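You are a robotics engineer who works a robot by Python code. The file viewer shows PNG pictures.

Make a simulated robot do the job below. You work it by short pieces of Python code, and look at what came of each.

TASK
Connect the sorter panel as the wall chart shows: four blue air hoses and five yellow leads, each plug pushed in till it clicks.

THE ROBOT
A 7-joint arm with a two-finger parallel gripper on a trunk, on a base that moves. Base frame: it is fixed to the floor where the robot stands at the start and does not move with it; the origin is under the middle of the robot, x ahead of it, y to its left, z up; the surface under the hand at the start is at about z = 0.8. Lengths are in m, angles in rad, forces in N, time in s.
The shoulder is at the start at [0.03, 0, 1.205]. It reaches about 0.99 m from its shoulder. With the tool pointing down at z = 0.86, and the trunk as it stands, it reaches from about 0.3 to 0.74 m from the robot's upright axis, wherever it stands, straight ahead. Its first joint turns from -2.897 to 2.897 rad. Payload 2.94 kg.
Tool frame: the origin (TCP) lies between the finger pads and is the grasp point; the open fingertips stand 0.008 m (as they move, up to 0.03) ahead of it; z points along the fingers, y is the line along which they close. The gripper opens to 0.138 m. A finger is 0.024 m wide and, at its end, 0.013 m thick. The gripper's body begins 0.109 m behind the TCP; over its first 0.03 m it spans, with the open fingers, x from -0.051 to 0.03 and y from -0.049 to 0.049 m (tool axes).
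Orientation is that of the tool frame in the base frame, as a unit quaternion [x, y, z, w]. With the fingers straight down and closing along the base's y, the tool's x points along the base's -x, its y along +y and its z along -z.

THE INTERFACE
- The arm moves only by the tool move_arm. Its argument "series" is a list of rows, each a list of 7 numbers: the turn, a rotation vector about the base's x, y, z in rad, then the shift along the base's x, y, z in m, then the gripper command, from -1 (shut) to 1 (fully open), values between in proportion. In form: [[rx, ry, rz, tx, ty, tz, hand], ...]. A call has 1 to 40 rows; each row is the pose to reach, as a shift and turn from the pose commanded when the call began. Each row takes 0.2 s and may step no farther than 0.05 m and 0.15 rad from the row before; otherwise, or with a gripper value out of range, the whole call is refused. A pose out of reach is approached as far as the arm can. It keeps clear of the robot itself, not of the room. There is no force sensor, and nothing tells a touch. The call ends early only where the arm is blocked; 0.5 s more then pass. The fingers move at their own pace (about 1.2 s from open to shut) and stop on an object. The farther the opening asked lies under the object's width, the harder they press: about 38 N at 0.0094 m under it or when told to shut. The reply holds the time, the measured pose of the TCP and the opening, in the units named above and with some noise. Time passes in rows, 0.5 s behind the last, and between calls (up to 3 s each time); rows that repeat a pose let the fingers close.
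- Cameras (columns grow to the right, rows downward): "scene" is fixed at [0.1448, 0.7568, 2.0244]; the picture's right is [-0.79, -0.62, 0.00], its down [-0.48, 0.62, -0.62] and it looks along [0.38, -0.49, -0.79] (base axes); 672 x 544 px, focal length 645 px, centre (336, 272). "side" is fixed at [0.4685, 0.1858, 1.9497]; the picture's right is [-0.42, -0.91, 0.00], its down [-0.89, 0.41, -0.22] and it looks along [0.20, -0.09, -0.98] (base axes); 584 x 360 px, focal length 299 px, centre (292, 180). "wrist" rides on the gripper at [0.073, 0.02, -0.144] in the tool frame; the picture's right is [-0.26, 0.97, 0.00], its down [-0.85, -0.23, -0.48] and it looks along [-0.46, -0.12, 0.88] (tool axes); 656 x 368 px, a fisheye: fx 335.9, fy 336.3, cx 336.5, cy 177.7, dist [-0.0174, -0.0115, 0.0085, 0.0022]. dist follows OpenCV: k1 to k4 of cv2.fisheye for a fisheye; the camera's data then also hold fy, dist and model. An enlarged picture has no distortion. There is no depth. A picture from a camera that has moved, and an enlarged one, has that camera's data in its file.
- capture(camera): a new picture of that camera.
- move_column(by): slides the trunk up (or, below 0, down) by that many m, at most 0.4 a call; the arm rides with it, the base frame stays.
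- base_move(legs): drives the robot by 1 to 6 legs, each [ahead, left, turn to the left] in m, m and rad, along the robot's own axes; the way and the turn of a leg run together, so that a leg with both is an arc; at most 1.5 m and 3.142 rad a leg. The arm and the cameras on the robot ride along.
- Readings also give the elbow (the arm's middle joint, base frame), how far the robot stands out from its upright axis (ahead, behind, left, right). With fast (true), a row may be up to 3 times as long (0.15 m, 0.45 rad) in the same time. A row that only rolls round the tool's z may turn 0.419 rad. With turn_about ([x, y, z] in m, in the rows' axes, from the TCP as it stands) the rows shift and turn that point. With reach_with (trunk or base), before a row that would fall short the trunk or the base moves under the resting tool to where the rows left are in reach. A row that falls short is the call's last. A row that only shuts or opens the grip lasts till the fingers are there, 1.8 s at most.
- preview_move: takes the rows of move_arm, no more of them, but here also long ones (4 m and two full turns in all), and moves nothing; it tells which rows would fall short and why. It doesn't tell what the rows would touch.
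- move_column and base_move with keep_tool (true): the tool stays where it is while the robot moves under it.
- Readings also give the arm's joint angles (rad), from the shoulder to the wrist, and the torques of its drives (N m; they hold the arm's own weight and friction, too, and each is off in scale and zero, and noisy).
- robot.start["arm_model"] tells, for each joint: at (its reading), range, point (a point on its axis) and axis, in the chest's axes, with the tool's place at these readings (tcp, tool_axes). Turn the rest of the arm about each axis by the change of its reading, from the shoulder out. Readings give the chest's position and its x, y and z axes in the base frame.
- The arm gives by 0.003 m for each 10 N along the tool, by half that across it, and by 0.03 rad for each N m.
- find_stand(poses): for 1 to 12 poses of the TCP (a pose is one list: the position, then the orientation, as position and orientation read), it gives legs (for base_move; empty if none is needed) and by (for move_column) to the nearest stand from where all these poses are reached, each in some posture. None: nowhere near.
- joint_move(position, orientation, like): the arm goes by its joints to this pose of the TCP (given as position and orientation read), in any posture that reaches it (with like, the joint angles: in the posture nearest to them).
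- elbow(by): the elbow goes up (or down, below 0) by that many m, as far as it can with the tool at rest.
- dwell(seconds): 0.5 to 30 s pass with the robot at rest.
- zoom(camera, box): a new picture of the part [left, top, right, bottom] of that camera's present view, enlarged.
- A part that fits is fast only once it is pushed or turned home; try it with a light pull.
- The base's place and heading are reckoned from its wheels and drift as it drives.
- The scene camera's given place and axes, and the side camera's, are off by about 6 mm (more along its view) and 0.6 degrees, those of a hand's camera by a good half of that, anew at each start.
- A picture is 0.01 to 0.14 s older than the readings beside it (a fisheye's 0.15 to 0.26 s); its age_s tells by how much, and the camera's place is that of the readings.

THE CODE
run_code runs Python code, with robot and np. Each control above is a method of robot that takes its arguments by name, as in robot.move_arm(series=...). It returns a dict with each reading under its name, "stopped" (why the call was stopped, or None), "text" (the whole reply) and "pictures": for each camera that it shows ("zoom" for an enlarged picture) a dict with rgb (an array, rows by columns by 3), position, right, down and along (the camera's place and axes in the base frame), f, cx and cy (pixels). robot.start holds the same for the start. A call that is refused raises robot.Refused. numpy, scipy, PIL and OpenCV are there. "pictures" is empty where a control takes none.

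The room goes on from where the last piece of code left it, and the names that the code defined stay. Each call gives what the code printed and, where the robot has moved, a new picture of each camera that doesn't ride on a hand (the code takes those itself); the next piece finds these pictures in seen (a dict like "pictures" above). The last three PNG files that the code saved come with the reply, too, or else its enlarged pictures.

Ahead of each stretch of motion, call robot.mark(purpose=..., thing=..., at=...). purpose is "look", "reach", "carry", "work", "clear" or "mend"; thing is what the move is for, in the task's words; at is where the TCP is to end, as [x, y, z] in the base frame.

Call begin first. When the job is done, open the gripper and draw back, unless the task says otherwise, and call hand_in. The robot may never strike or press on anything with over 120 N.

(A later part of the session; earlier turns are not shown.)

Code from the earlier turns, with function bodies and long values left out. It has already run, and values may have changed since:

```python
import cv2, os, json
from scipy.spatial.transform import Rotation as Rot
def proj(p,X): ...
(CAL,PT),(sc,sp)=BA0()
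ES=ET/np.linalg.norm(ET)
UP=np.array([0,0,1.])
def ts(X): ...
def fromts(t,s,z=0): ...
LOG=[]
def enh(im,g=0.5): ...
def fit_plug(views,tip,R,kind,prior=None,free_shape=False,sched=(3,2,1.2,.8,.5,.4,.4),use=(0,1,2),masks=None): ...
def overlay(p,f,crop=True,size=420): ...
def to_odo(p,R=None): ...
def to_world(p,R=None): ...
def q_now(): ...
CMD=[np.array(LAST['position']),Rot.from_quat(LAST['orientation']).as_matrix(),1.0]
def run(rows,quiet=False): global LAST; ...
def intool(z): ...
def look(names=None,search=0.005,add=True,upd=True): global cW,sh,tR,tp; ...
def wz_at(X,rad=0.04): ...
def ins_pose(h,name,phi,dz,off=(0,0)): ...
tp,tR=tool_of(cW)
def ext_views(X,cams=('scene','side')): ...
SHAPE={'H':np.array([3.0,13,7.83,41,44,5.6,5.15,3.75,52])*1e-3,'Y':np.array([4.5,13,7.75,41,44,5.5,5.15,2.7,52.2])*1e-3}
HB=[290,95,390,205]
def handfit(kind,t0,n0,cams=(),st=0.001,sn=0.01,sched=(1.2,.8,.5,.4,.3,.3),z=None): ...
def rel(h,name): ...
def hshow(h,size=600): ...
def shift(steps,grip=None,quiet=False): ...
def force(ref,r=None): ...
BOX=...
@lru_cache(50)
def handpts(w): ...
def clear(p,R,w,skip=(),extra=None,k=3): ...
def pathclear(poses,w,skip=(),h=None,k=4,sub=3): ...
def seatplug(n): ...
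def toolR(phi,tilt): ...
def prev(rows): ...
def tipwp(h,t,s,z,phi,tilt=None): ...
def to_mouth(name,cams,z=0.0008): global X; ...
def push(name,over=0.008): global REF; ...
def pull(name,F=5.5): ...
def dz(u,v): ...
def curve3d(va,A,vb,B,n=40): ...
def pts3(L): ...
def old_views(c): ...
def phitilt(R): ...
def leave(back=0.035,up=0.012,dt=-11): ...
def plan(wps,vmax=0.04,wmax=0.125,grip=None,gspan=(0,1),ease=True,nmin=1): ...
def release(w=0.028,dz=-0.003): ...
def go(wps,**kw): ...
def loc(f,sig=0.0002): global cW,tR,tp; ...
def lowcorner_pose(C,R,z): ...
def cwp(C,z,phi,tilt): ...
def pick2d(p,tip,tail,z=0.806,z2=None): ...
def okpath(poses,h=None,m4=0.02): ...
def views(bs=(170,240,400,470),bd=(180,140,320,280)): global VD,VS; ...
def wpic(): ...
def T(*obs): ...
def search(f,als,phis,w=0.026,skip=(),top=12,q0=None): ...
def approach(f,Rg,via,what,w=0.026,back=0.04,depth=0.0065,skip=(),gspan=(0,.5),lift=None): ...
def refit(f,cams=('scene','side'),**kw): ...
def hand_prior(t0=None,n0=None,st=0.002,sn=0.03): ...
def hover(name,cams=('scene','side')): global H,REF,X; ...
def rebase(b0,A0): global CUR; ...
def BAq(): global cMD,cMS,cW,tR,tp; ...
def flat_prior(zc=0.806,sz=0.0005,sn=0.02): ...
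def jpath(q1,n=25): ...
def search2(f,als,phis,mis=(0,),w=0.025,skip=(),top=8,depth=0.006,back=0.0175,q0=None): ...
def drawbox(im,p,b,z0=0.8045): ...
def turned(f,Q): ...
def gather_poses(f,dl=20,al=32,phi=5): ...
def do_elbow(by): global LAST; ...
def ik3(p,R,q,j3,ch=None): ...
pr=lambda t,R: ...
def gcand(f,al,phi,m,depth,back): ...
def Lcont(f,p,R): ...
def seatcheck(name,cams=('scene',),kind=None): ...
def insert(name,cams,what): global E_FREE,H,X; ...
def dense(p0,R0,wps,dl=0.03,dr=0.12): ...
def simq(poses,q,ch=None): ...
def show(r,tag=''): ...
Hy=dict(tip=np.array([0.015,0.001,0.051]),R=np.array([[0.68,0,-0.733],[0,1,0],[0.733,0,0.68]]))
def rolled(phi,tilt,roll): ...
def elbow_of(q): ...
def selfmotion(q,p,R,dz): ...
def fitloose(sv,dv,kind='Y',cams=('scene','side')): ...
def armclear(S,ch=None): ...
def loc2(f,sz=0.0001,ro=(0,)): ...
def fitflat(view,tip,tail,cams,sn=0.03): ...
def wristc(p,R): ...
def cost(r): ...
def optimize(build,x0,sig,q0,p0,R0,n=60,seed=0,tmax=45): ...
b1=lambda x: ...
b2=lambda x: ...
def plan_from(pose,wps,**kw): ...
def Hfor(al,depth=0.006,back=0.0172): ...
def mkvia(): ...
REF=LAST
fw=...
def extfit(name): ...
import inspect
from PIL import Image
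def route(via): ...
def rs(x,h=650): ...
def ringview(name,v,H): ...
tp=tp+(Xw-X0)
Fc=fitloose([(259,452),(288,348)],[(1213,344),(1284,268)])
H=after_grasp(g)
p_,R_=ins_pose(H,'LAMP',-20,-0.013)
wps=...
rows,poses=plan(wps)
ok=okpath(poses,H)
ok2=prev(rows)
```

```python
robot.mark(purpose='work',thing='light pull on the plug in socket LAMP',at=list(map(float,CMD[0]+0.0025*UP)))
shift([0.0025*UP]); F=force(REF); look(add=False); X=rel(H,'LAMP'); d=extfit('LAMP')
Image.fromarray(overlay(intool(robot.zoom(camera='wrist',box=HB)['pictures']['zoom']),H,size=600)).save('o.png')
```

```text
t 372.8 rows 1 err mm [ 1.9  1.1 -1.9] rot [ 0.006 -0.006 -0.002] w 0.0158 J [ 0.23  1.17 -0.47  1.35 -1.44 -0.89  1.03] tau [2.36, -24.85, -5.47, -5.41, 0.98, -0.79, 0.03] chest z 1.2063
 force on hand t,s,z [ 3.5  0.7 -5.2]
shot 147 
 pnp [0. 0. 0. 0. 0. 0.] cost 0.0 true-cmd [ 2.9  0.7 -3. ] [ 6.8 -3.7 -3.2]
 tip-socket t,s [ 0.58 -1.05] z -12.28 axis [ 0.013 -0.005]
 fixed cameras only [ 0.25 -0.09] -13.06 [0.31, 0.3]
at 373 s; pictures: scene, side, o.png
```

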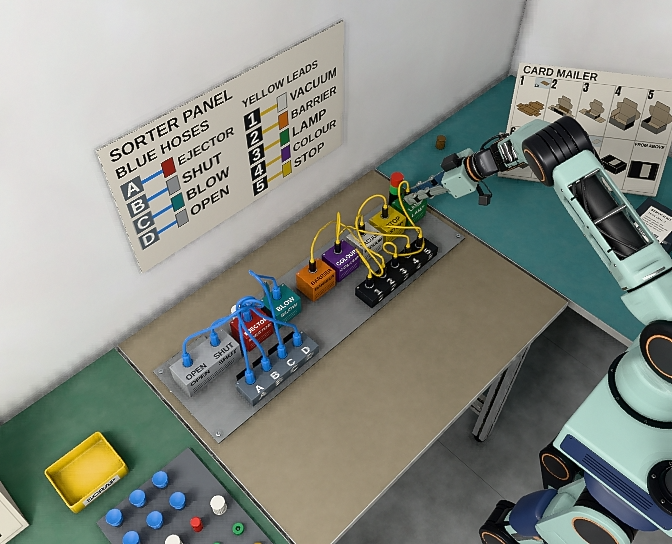

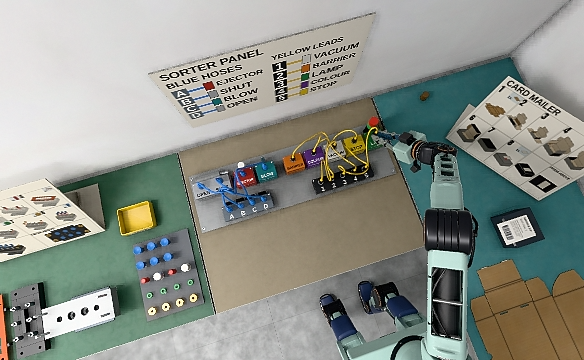

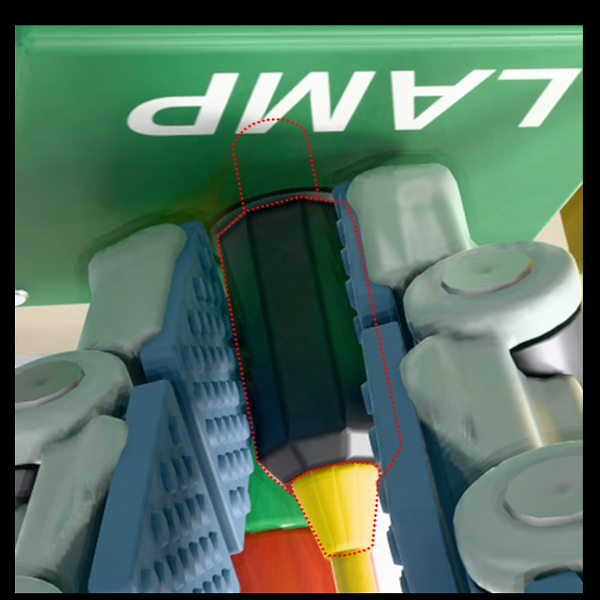

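```python
seatplug('LAMP')
r=release(0.026,dz=-0.0025); print(r['width'],r['stopped'])
lv=leave(back=0.035,up=0.02)
end=(fromts(.55,-.25,1.03),toolR(-25,15))
rows,poses=plan([lv,end],grip=1.0,gspan=(0.45,1.0)); pathclear(poses[:5],0.026,skip=('PLAMP',)); print(clear(*end,0.138)); ok=okpath(poses); ok2=prev(rows); armclear(simq(poses,q_now())['S'])
print([round(x[6],2) for x in rows])
look(add=False); wpic()
```

```text
0.0254 None
 clear [(2.9, 'LAMP', 'finger', 0), (18.2, 'tower', 'finger', 0), (29.7, 'STOP', 'finger', 0), (51.9, 'PSTOP', 'finger', 0)]
[(170.0, 'd5', 'finger'), (175.4, 'Pn5', 'finger'), (185.4, 'MB', 'finger')]
 rows 9 end J [-0.01  0.81 -0.91  1.62 -2.13 -1.08  1.47] margin [2.66 0.91 1.66 0.95 0.73 0.93 1.53] err 0.0 max step 0.13
 preview: every row is in reach
 arm clear (0.205, 'd5', 0) elbow [ 0.32 -0.01] 1.44
[-0.62, -0.62, -0.62, -0.62, -0.31, 0.02, 0.34, 0.67, 1.0]
shot 148 
 pnp [0. 0. 0. 0. 0. 0.] cost 0.0 true-cmd [0.7 0.9 1.2] [ 5.9 -4.2 -2.4]
at 374 s; pictures: scene, side, w.png
```

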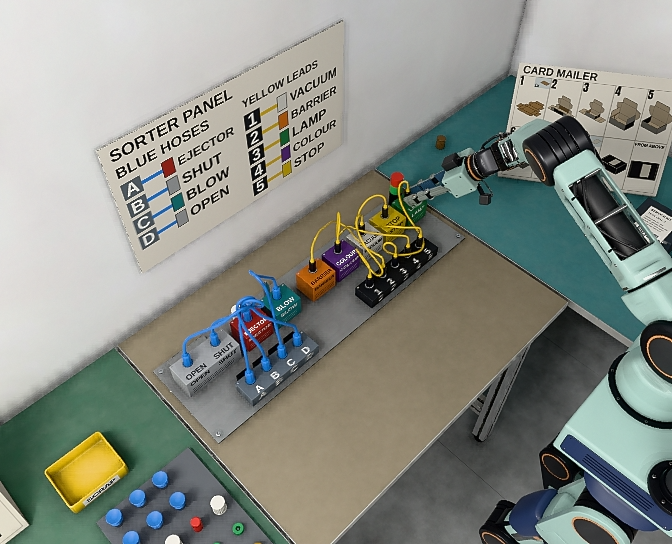

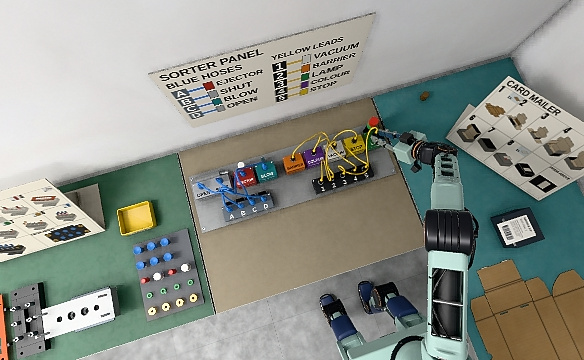

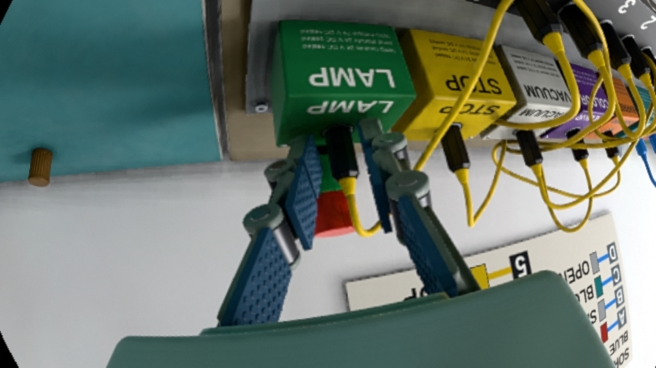

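```python
robot.mark(purpose='clear',thing='finished sorter panel',at=list(map(float,to_odo(end[0]))))
r=run(rows)
names=['A','B','C','D','OPEN','SHUT','EJECTOR','BLOW','n1','n2','n3','n4','n5','BARRIER','COLOUR','VACUUM','STOP','LAMP']
print(H['kind'])
Image.fromarray(robot.capture(camera='wrist')['pictures']['wrist']['rgb']).save('w.png')
a=robot.zoom(camera='scene',box=[295,160,455,315])['pictures']['zoom']['rgb']; b=robot.zoom(camera='side',box=[280,115,395,200])['pictures']['zoom']['rgb']
Image.fromarray(np.hstack([rs(a,680),rs(b,680)])).save('z1.png')
```

```text
t 375.8 rows 9 err mm [1.3 1.3 2.2] rot [ 0.006 -0.007 -0.007] w 0.1378 J [-0.01  0.81 -0.91  1.62 -2.13 -1.09  1.48] tau [1.95, -16.42, -6.35, -4.84, 0.23, -0.09, 0.03] chest z 1.2058
Y
at 376 s; pictures: scene, side, w.png, z1.png
```

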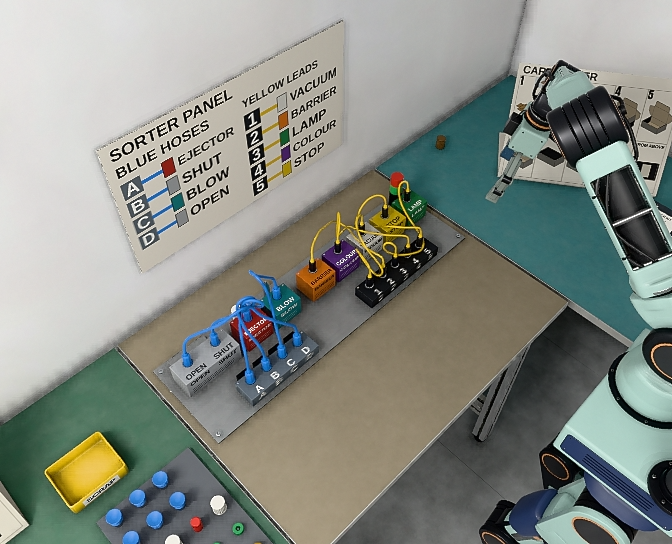

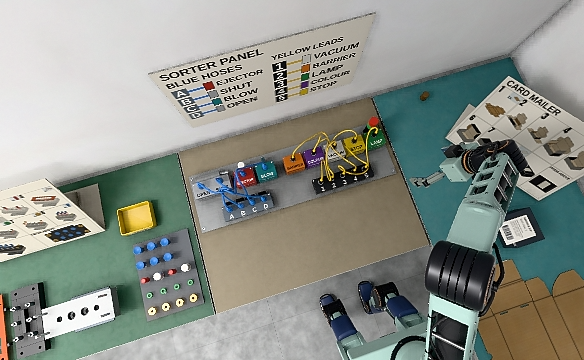

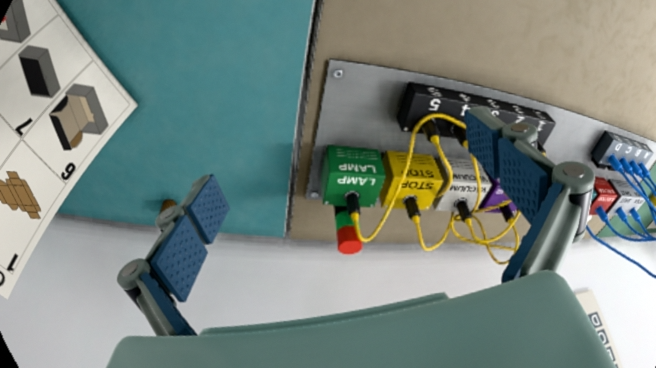

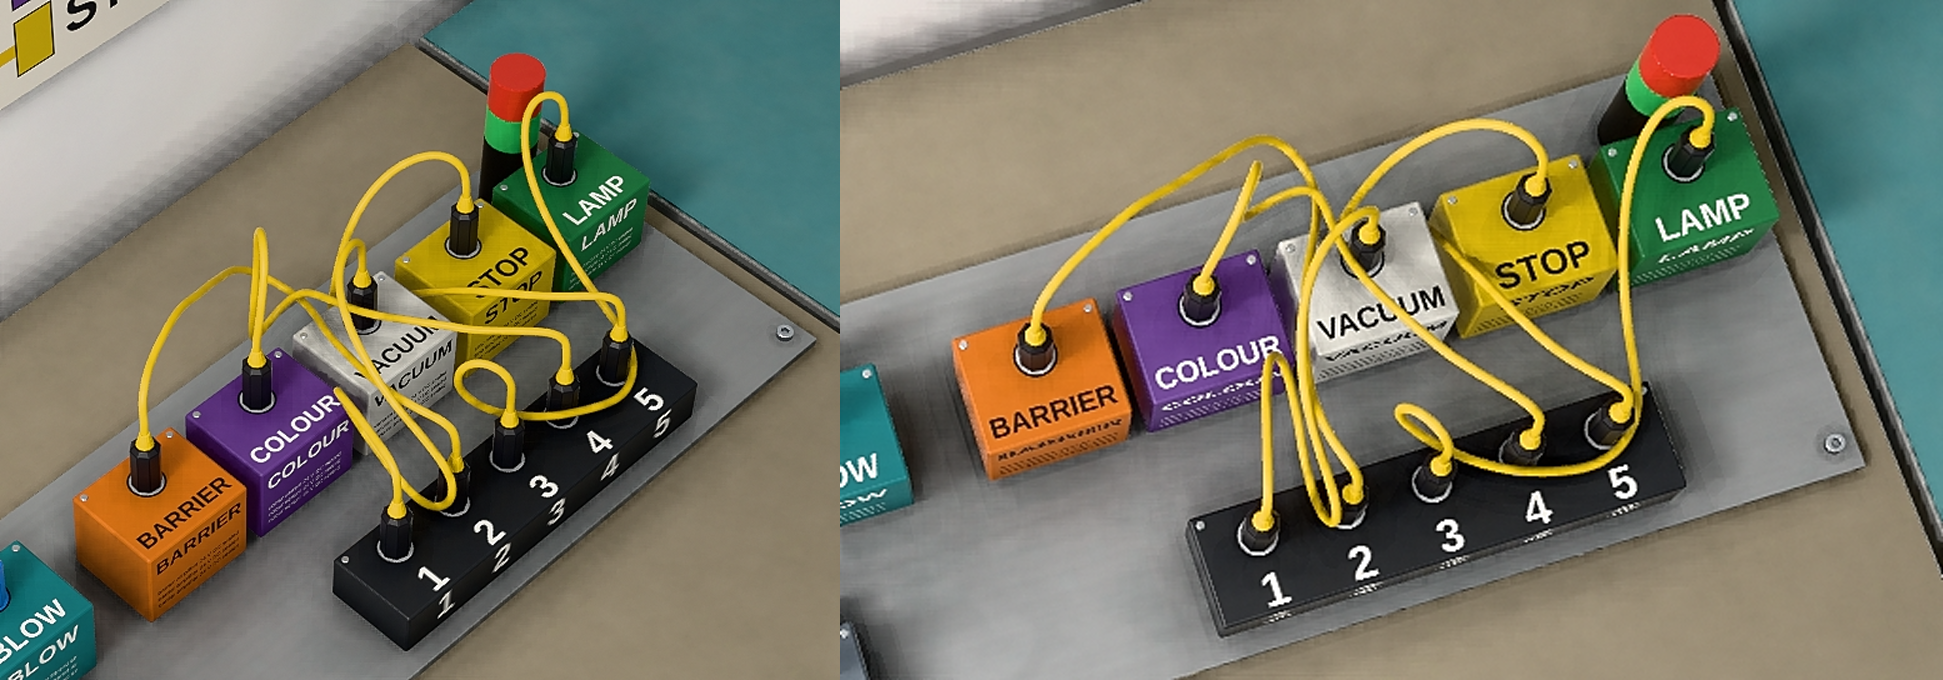

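```python
ims=[]
for nm in names:
    kind='B' if names.index(nm)<8 else 'Y'
    Vv=ext_views(PT[nm]+0.012*UP); best=None
    for ro in (0,15,30):
        R0=np.array([-UP,ES,np.cross(-UP,ES)]).T@Rot.from_rotvec([np.radians(ro),0,0]).as_matrix()
        fw=fit_plug(Vv,PT[nm]-0.012*UP,R0,kind,prior=lambda t,R:(R[:,0]+UP)/0.005,sched=(2,1.2,.8,.5,.4))
        if best is None or sum(fw['q'])>sum(best['q']): best=fw
    d=best['tip']-PT[nm]; print(nm,(ts(d)*1000).round(1),round(d[2]*1000,2),best['q'])
    ims.append(overlay(Vv[0],best,size=320))
Image.fromarray(np.vstack([np.hstack(ims[i:i+6]) for i in (0,6,12)])).save('all.png')
a=robot.zoom(camera='scene',box=[90,15,360,280])['pictures']['zoom']['rgb']; b=robot.zoom(camera='scene',box=[160,260,330,415])['pictures']['zoom']['rgb']
Image.fromarray(np.hstack([rs(a,760),rs(b,760)])).save('z1.png')
```

```text
Traceback (most recent call last):
  File "code241", line 7, in <module>
    fw=fit_plug(Vv,PT[nm]-0.012*UP,R0,kind,prior=lambda t,R:(R[:,0]+UP)/0.005,sched=(2,1.2,.8,.5,.4))
  File "code18", line 40, in fit_plug
    S=SHAPE[kind].copy(); tip=np.array(tip,float); R=R.copy(); S0=S.copy()
      ~~~~~^^^^^^
KeyError: 'B'
at 376 s; pictures: 1625_zoom.png, 1626_zoom.png
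```

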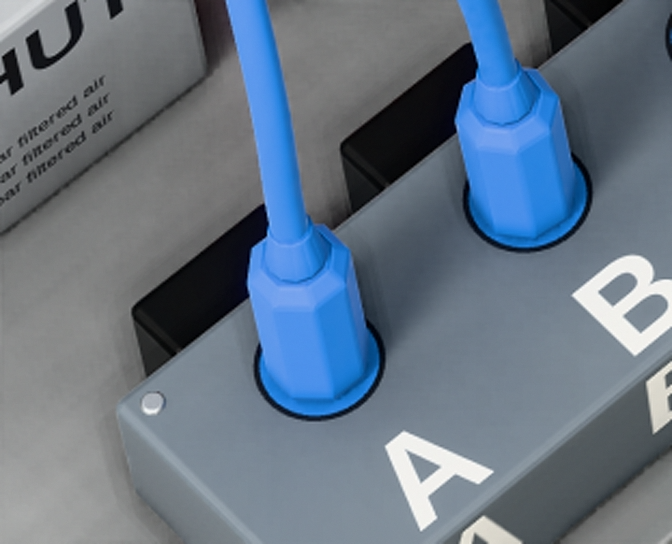

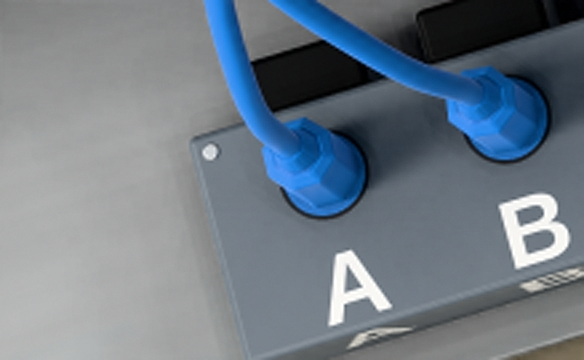

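```python
print(SHAPE.keys()); KB=[k for k in SHAPE if k!='Y'][0]
ims=[]
for nm in names:
    kind=KB if names.index(nm)<8 else 'Y'
    Vv=ext_views(PT[nm]+0.012*UP); best=None
    for ro in (0,15,30):
        R0=np.array([-UP,ES,np.cross(-UP,ES)]).T@Rot.from_rotvec([np.radians(ro),0,0]).as_matrix()
        fw=fit_plug(Vv,PT[nm]-0.012*UP,R0,kind,prior=lambda t,R:(R[:,0]+UP)/0.005,sched=(2,1.2,.8,.5,.4))
        if best is None or sum(fw['q'])>sum(best['q']): best=fw
    d=best['tip']-PT[nm]; print(nm,(ts(d)*1000).round(1),round(d[2]*1000,2),best['q'])
    ims.append(overlay(Vv[0],best,size=320))
Image.fromarray(np.vstack([np.hstack(ims[i:i+6]) for i in (0,6,12)])).save('all.png')
a=robot.zoom(camera='scene',box=[90,15,360,280])['pictures']['zoom']['rgb']; b=robot.zoom(camera='scene',box=[160,260,330,415])['pictures']['zoom']['rgb']
Image.fromarray(np.hstack([rs(a,760),rs(b,760)])).save('z1.png')
```

```text
dict_keys(['H', 'Y'])
A [ 0.4 -0.2] -12.54 [0.26, 0.25]
B [-0.2  0.5] -13.0 [0.29, 0.3]
C [0.5 0.2] -13.23 [0.39, 0.22]
D [ 0.2 -0. ] -13.56 [0.32, 0.21]
OPEN [-0.4 -0.6] -13.23 [0.34, 0.21]
SHUT [1. 0.] -13.89 [0.3, 0.07]
EJECTOR [-0.7  0.2] -11.12 [0.24, 0.12]
BLOW [-0.9  0.4] -11.3 [0.33, 0.09]
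n1 [-0.2 -0.1] -13.02 [0.35, 0.34]
n2 [-0.3  0.1] -12.82 [0.25, 0.31]
n3 [-0.2 -0.1] -12.73 [0.36, 0.46]
n4 [-0.2  0.2] -12.98 [0.35, 0.28]
n5 [-0.1 -0. ] -12.89 [0.43, 0.4]
BARRIER [-0.2 -0.2] -13.1 [0.53, 0.59]
COLOUR [ 0.  -0.1] -13.41 [0.6, 0.32]
VACUUM [0. 0.] -12.19 [0.44, 0.38]
STOP [-0.2 -0.2] -12.93 [0.59, 0.56]
LAMP [-0.2 -0.3] -13.04 [0.38, 0.4]
at 376 s; pictures: all.png, z1.png
```

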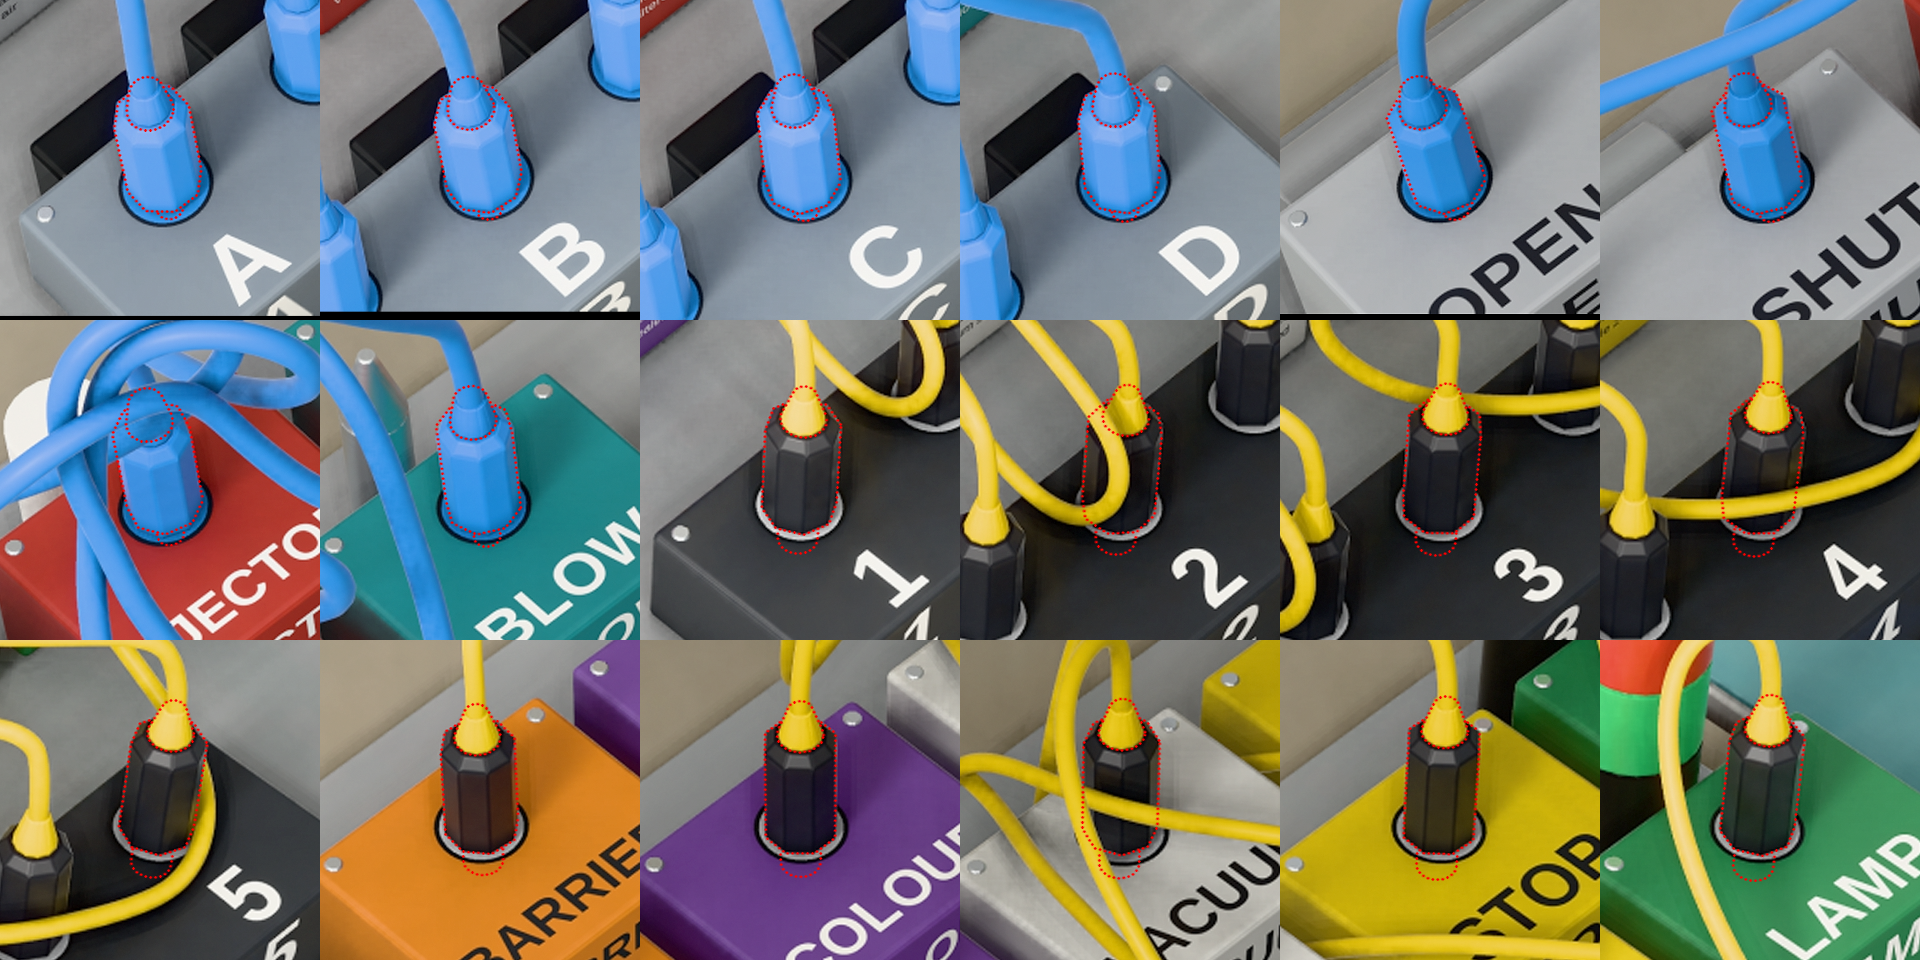

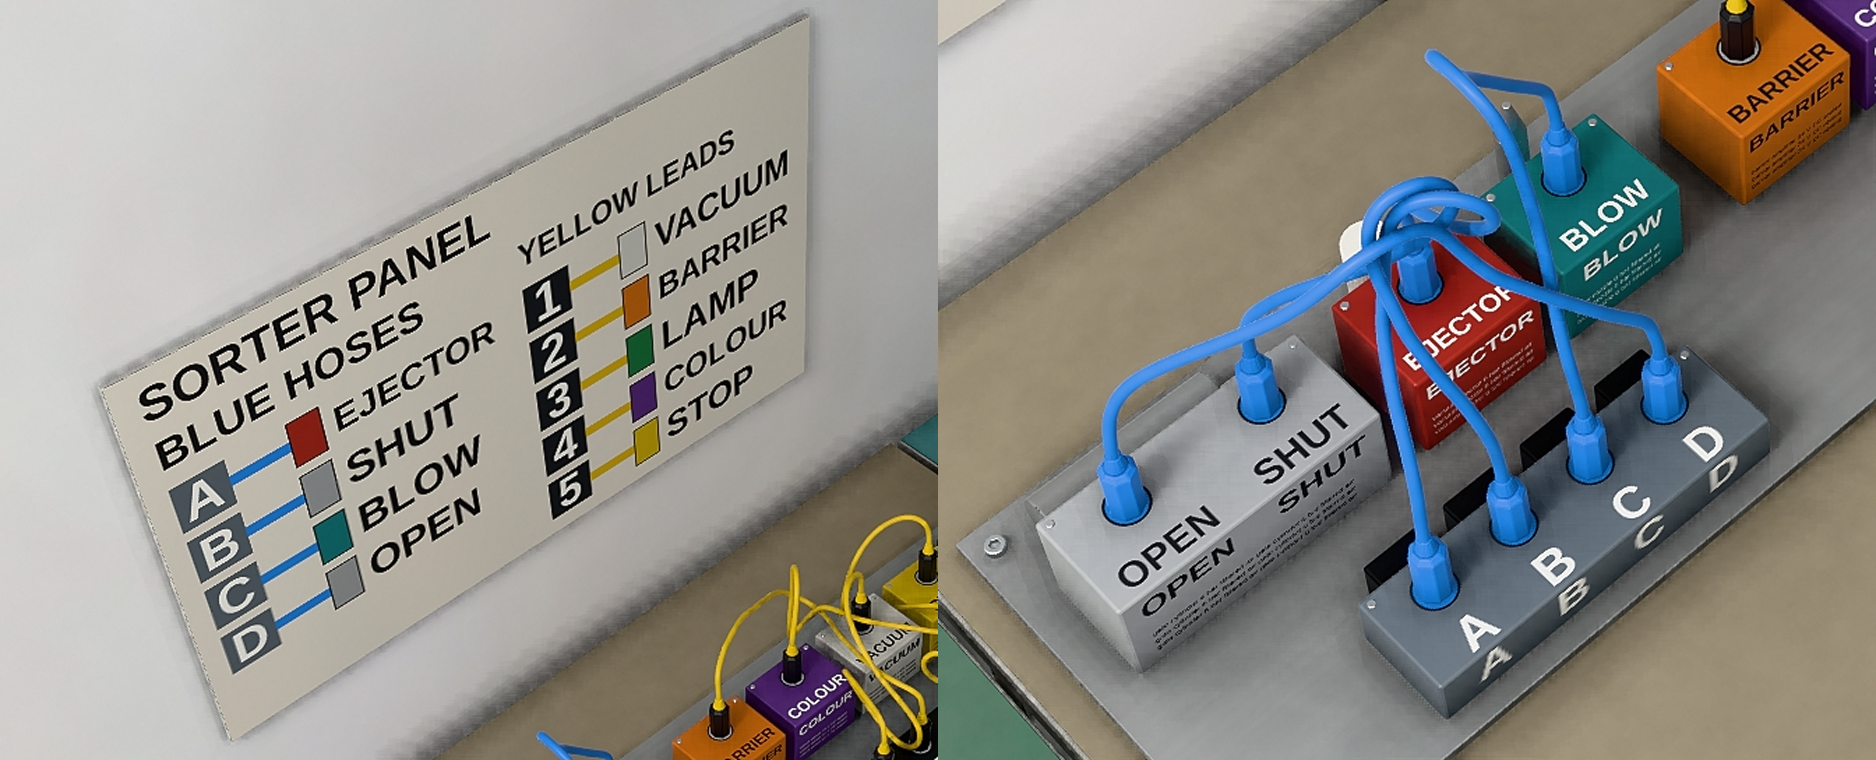

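```python
out={}
for nm in names:
    kind='H' if names.index(nm)<8 else 'Y'; zs=[]
    for rep in range(2):
        Vv=ext_views(PT[nm]+0.012*UP,('scene',)); best=None
        for ro in (0,15,30):
          for z0 in (-0.013,-0.011):
            R0=np.array([-UP,ES,np.cross(-UP,ES)]).T@Rot.from_rotvec([np.radians(ro),0,0]).as_matrix()
            fw=fit_plug(Vv,PT[nm]+z0*UP,R0,kind,prior=lambda t,R:np.r_[(R[:,0]+UP)/0.001,(t-PT[nm])[:2]/0.00002],sched=(2,1.2,.8,.5,.4))
            if best is None or sum(fw['q'])>sum(best['q']): best=fw
        zs.append((round((best['tip']-PT[nm])[2]*1000,2),best['q'][0]))
    out[nm]=(Vv[0],best); print(nm,zs)
def crop(nm,size=620):
    v,f=out[nm]; ppm=v['f']/((PT[nm]-v['position'])@v['along'])/1000; c=proj(v,PT[nm]+0.012*UP); s=size/(56*ppm)
    return cv2.warpAffine(v['rgb'],np.array([[s,0,size/2-s*c[0]],[0,s,size/2-s*c[1]]]),(size,size),flags=cv2.INTER_CUBIC)
Image.fromarray(np.vstack([np.hstack([crop(n_) for n_ in ('D','EJECTOR','BLOW')]),np.hstack([crop(n_) for n_ in ('COLOUR','VACUUM','STOP')])])).save('all.png')
```

```text
A [(np.float64(-10.89), 0.36), (np.float64(-10.9), 0.35)]
B [(np.float64(-13.29), 0.08), (np.float64(-13.01), 0.07)]
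C [(np.float64(-12.76), 0.3), (np.float64(-12.83), 0.28)]
D [(np.float64(-13.58), 0.28), (np.float64(-13.46), 0.26)]
OPEN [(np.float64(-12.09), 0.18), (np.float64(-14.5), 0.18)]
SHUT [(np.float64(-12.77), 0.25), (np.float64(-12.55), 0.23)]
EJECTOR [(np.float64(-12.42), 0.28), (np.float64(-12.46), 0.25)]
BLOW [(np.float64(-11.93), 0.33), (np.float64(-11.87), 0.35)]
n1 [(np.float64(-12.97), 0.33), (np.float64(-12.98), 0.32)]
n2 [(np.float64(-12.97), 0.28), (np.float64(-12.98), 0.3)]
n3 [(np.float64(-12.79), 0.3), (np.float64(-12.81), 0.29)]
n4 [(np.float64(-13.27), 0.3), (np.float64(-13.22), 0.3)]
n5 [(np.float64(-12.83), 0.43), (np.float64(-12.84), 0.5)]
BARRIER [(np.float64(-13.0), 0.51), (np.float64(-12.97), 0.48)]
COLOUR [(np.float64(-13.18), 0.55), (np.float64(-13.19), 0.54)]
VACUUM [(np.float64(-12.19), 0.15), (np.float64(-12.42), 0.13)]
STOP [(np.float64(-13.02), 0.39), (np.float64(-13.03), 0.38)]
LAMP [(np.float64(-13.55), 0.32), (np.float64(-13.48), 0.31)]
at 376 s; pictures: all.png
```

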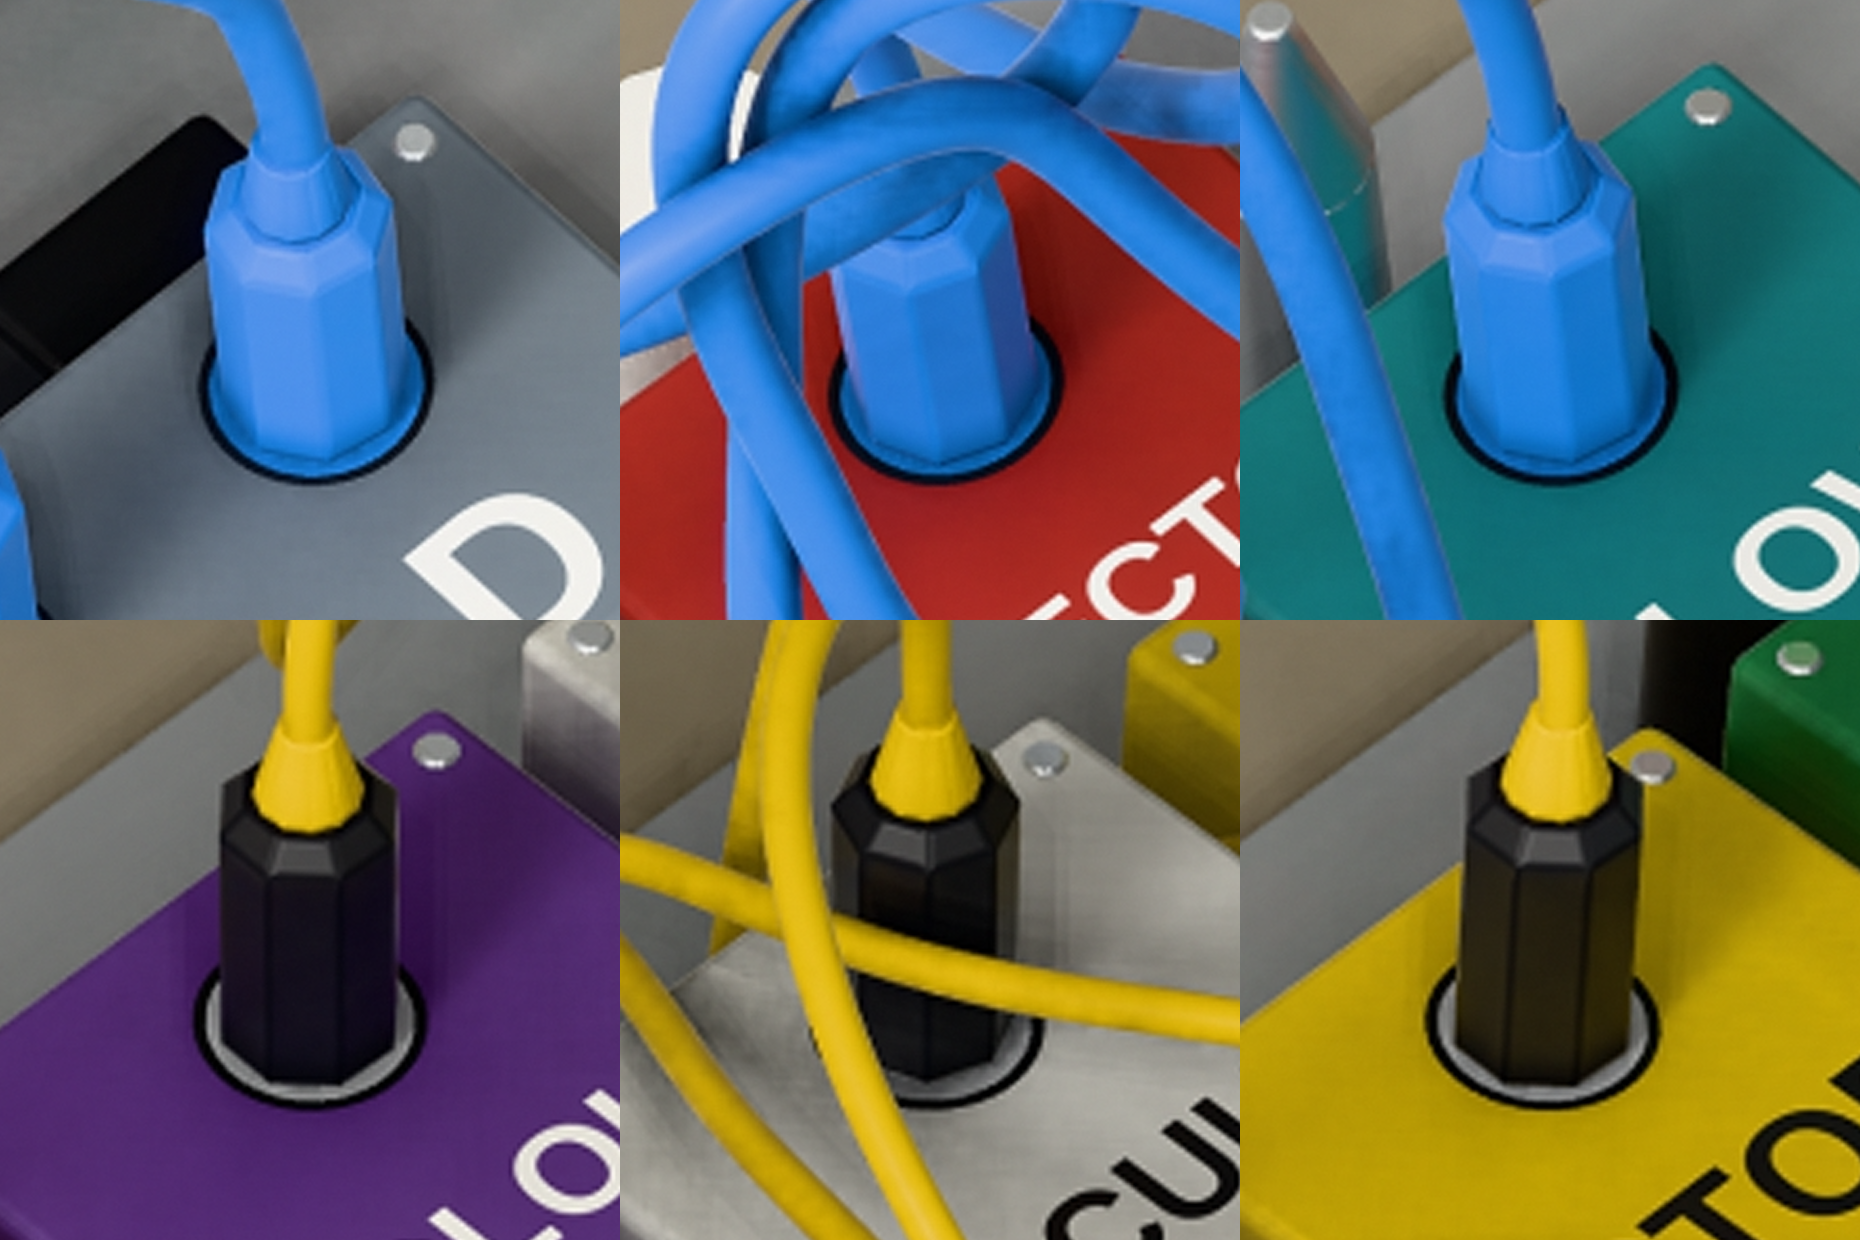

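```python
print(SHAPE)
look(add=False)
def wcrop(nm,size=620,n=3):
    vs=[wz_at(PT[nm]+0.012*UP) for _ in range(n)]; v=dict(vs[0]); v['rgb']=np.mean([x['rgb'] for x in vs],0).astype(np.uint8)
    ppm=v['f']/((PT[nm]-v['position'])@v['along'])/1000; c=proj(v,PT[nm]+0.012*UP); u=proj(v,PT[nm]+0.03*UP)-c; s=size/(56*ppm); a=np.arctan2(u[0],-u[1])
    Rm=s*np.array([[np.cos(a),np.sin(a)],[-np.sin(a),np.cos(a)]]); Mx=np.c_[Rm,size/2-Rm@c]
    return cv2.warpAffine(enh(v['rgb'],0.7),Mx,(size,size),flags=cv2.INTER_CUBIC),v
W={nm:wcrop(nm) for nm in ('VACUUM','STOP','LAMP')}
def scrop(nm,cam,size=620,n=4):
    vs=[ext_views(PT[nm]+0.012*UP,(cam,))[0] for _ in range(n)]; v=dict(vs[0]); v['rgb']=np.mean([x['rgb'] for x in vs],0).astype(np.uint8)
    ppm=v['f']/((PT[nm]-v['position'])@v['along'])/1000; c=proj(v,PT[nm]+0.012*UP); s=size/(56*ppm); Mx=np.array([[s,0,size/2-s*c[0]],[0,s,size/2-s*c[1]]])
    return cv2.warpAffine(enh(v['rgb'],0.7),Mx,(size,size),flags=cv2.INTER_CUBIC),v,Mx
Sd={nm:scrop(nm,'side') for nm in ('VACUUM','STOP','COLOUR')}
Image.fromarray(np.vstack([np.hstack([W[k][0] for k in W]),np.hstack([Sd[k][0] for k in Sd])])).save('all.png')
```

```text
{'H': array([0.003 , 0.0132, 0.0078, 0.0409, 0.0439, 0.0057, 0.0051, 0.0038, 0.0517]), 'Y': array([0.0045, 0.013 , 0.0077, 0.041 , 0.044 , 0.0055, 0.0052, 0.0027, 0.0522])}
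shot 149 
 pnp [0. 0. 0. 0. 0. 0.] cost 0.0 true-cmd [3.4 0.9 1.9] [ 5.9 -7.6 -5.1]
at 376 s; pictures: all.png
```

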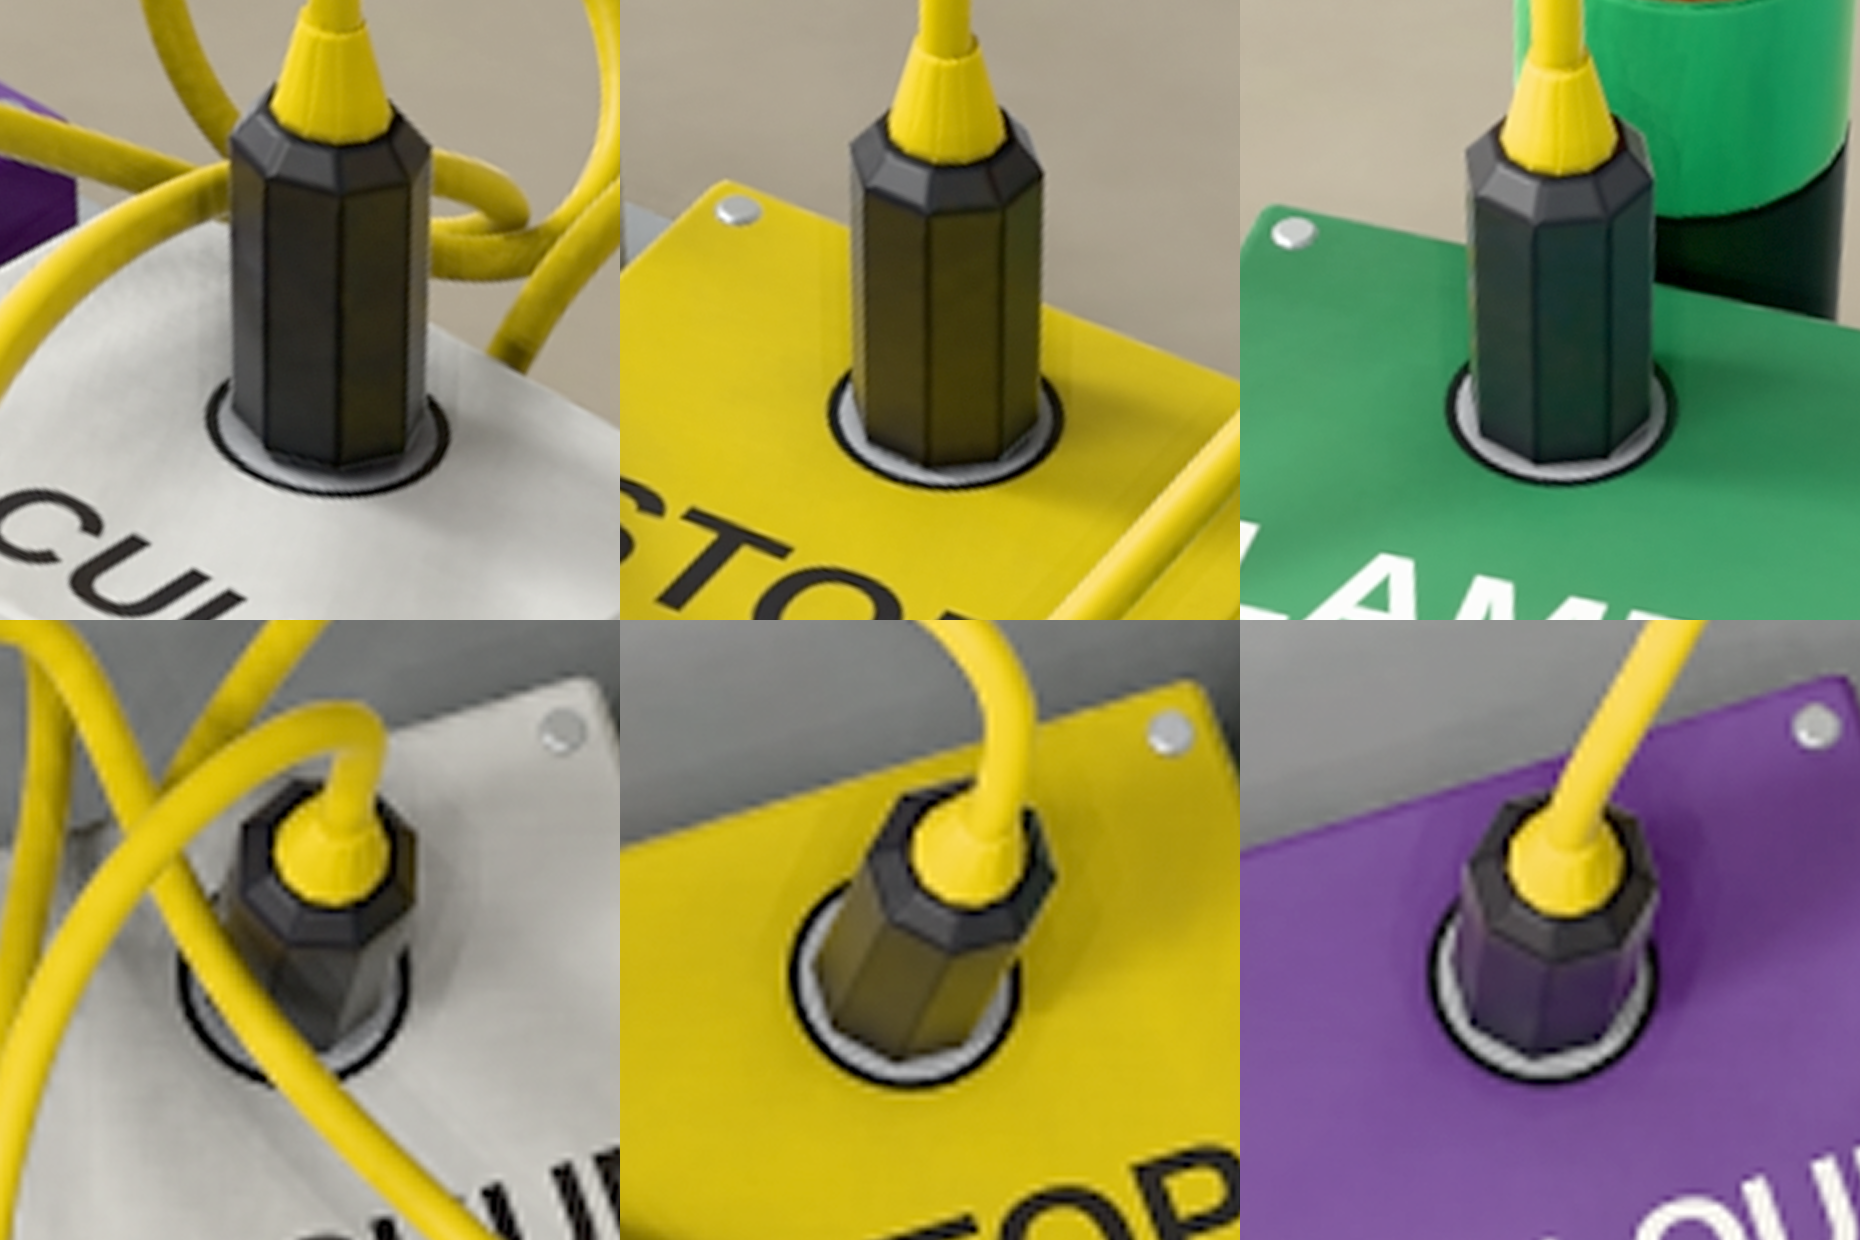

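```python
for i,l in enumerate(LOG):
    if 'position' not in l: continue
    p_,R_=to_world(np.array(l['position']),Rot.from_quat(l['orientation']).as_matrix())
    tipw=p_+R_@Hy['tip']
    for nm in ('VACUUM','COLOUR','STOP','BARRIER'):
        if l['t']>200 and np.linalg.norm(tipw-PT[nm])<0.03: print(i,nm,l['t'],'tip',((tipw-PT[nm])*1000).round(1),'phi,tilt',np.round(phitilt(R_)[:2],1),'w',l['width'],'tau',l['joint torques'],np.round(l['joint angles'],2))
Sc={nm:scrop(nm,'scene',size=480) for nm in names[:8]}
Image.fromarray(np.vstack([np.hstack([Sc[k][0] for k in names[:4]]),np.hstack([Sc[k][0] for k in names[4:8]])])).save('blue.png')
```

```text
91 BARRIER 219.5 tip [ 0.2  1.6 11.6] phi,tilt [-4.8 45.5] w 0.017 tau [2.15, -13.53, -9.09, -0.21, 0.98, -0.22, 0.03] [-1.03  1.27 -1.08  2.31 -0.52 -1.01  1.32]
92 BARRIER 220.5 tip [ 5.3 -2.4  1.7] phi,tilt [-4.6 47.8] w 0.017 tau [1.46, -13.86, -8.77, 0.19, 1.1, -0.16, -0.05] [-1.03  1.32 -1.06  2.31 -0.43 -1.05  1.3 ]
93 BARRIER 222.1 tip [  3.6  -1.4 -10.9] phi,tilt [-4.8 48.9] w 0.017 tau [1.8, -8.04, -2.18, 1.15, -1.31, 0.88, -0.03] [-1.02  1.36 -1.02  2.3  -0.36 -1.07  1.27]
94 BARRIER 222.7 tip [  4.1  -0.6 -12.9] phi,tilt [-4.7 47.5] w 0.017 tau [1.31, -15.3, -11.04, 2.0, 1.59, -0.45, -0.04] [-1.02  1.36 -1.02  2.29 -0.39 -1.06  1.29]
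95 BARRIER 223.6 tip [  3.9  -1.9 -11.4] phi,tilt [-4.7 47.5] w 0.0279 tau [0.99, -12.72, -8.83, 0.95, 1.1, -0.25, -0.03] [-1.02  1.36 -1.02  2.29 -0.39 -1.06  1.29]
107 COLOUR 260.6 tip [ 3.9 -6.  14.3] phi,tilt [45.8 54.9] w 0.0155 tau [1.32, -18.75, -10.74, -0.49, -0.63, -0.11, -0.07] [-0.99  1.47 -1.06  1.39  0.24  0.43  1.4 ]
108 COLOUR 261.5 tip [ 6.7 -7.2  6.6] phi,tilt [45.7 55.4] w 0.0155 tau [1.83, -18.68, -10.17, -0.91, -0.63, -0.05, 0.07] [-0.98  1.5  -1.07  1.36  0.24  0.44  1.41]
109 COLOUR 263.1 tip [ 7.3 -8.4 -8.3] phi,tilt [45.7 56.2] w 0.0155 tau [1.14, -13.04, -3.88, -1.38, 0.69, -0.54, 0.13] [-0.98  1.55 -1.08  1.33  0.24  0.44  1.44]
110 COLOUR 263.7 tip [ 7.2 -8.3 -8.5] phi,tilt [45.8 55.4] w 0.0155 tau [1.06, -21.55, -13.56, -1.24, -1.04, -0.52, 0.0] [-0.98  1.53 -1.07  1.34  0.24  0.44  1.43]
111 COLOUR 264.5 tip [ 7.8 -8.  -7.5] phi,tilt [45.3 55.6] w 0.0268 tau [0.92, -18.57, -10.21, -0.7, -0.61, -0.17, 0.03] [-0.98  1.53 -1.07  1.34  0.24  0.43  1.43]
125 VACUUM 300.8 tip [ 1.3  0.4 10. ] phi,tilt [-62.4  48. ] w 0.016 tau [0.46, -21.53, 5.39, -4.14, 0.93, 0.37, 0.0] [ 0.7   1.35  0.69  1.01  0.22  0.87 -1.74]
126 VACUUM 301.5 tip [ 0.3 -0.4  4.8] phi,tilt [-62.5  48. ] w 0.016 tau [0.79, -21.73, 5.53, -4.13, 1.04, 0.44, -0.04] [ 0.7   1.36  0.69  1.01  0.22  0.87 -1.75]
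127 VACUUM 303.1 tip [ 0.7  0.4 -7.8] phi,tilt [-62.6  48.9] w 0.016 tau [-0.26, -14.14, 1.03, -1.95, -0.81, -0.64, -0.04] [ 0.7   1.4   0.69  0.97  0.22  0.87 -1.77]
128 VACUUM 303.7 tip [ 0.9  0.4 -7.9] phi,tilt [-62.5  49.3] w 0.016 tau [0.91, -10.43, -3.03, 0.38, -2.21, -0.97, 0.07] [ 0.7   1.41  0.7   0.97  0.23  0.87 -1.78]
129 VACUUM 304.4 tip [ 1.1  0.2 -8.5] phi,tilt [-62.3  48. ] w 0.016 tau [-0.46, -22.04, 5.83, -4.17, 1.26, 0.8, 0.08] [ 0.69  1.38  0.69  0.99  0.22  0.86 -1.76]
130 VACUUM 304.7 tip [ 1.   0.3 -8.4] phi,tilt [-62.6  47.6] w 0.016 tau [0.05, -27.12, 8.98, -5.17, 2.37, 1.23, 0.08] [ 0.69  1.38  0.68  0.99  0.22  0.86 -1.75]
131 VACUUM 305.7 tip [ 0.8 -0.  -8.1] phi,tilt [-62.5  47.9] w 0.0258 tau [1.27, -20.54, 5.11, -3.96, 0.91, 0.44, -0.01] [ 0.69  1.39  0.68  0.99  0.22  0.86 -1.76]
143 STOP 336.6 tip [-2.9 -0.7  8. ] phi,tilt [-42.3  43.8] w 0.0156 tau [0.5, -22.46, -2.76, -5.92, 0.75, 0.78, 0.02] [ 0.29  1.13 -0.28  1.26  1.36  0.94 -2.07]
144 STOP 337.4 tip [-0.5  0.6  1.7] phi,tilt [-42.3  43.9] w 0.0156 tau [1.09, -22.22, -2.03, -5.66, 0.78, 0.63, 0.1] [ 0.29  1.14 -0.28  1.25  1.36  0.94 -2.07]
145 STOP 338.9 tip [  1.3   0.4 -12.3] phi,tilt [-42.5  44.5] w 0.0156 tau [-0.1, -11.32, -1.71, -1.05, -0.67, -1.09, -0.16] [ 0.31  1.18 -0.26  1.22  1.38  0.93 -2.1 ]
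146 STOP 339.6 tip [ -0.9  -0.5 -13.2] phi,tilt [-42.1  43.4] w 0.0156 tau [-0.02, -25.12, -1.05, -6.76, 1.24, 1.68, 0.15] [ 0.28  1.17 -0.29  1.24  1.38  0.93 -2.09]
147 STOP 340.3 tip [  0.1   0.5 -12.4] phi,tilt [-42.2  44.1] w 0.0256 tau [1.77, -22.02, -2.61, -5.25, 0.73, 0.77, 0.01] [ 0.29  1.17 -0.28  1.24  1.39  0.93 -2.09]
at 376 s; pictures: blue.png
```

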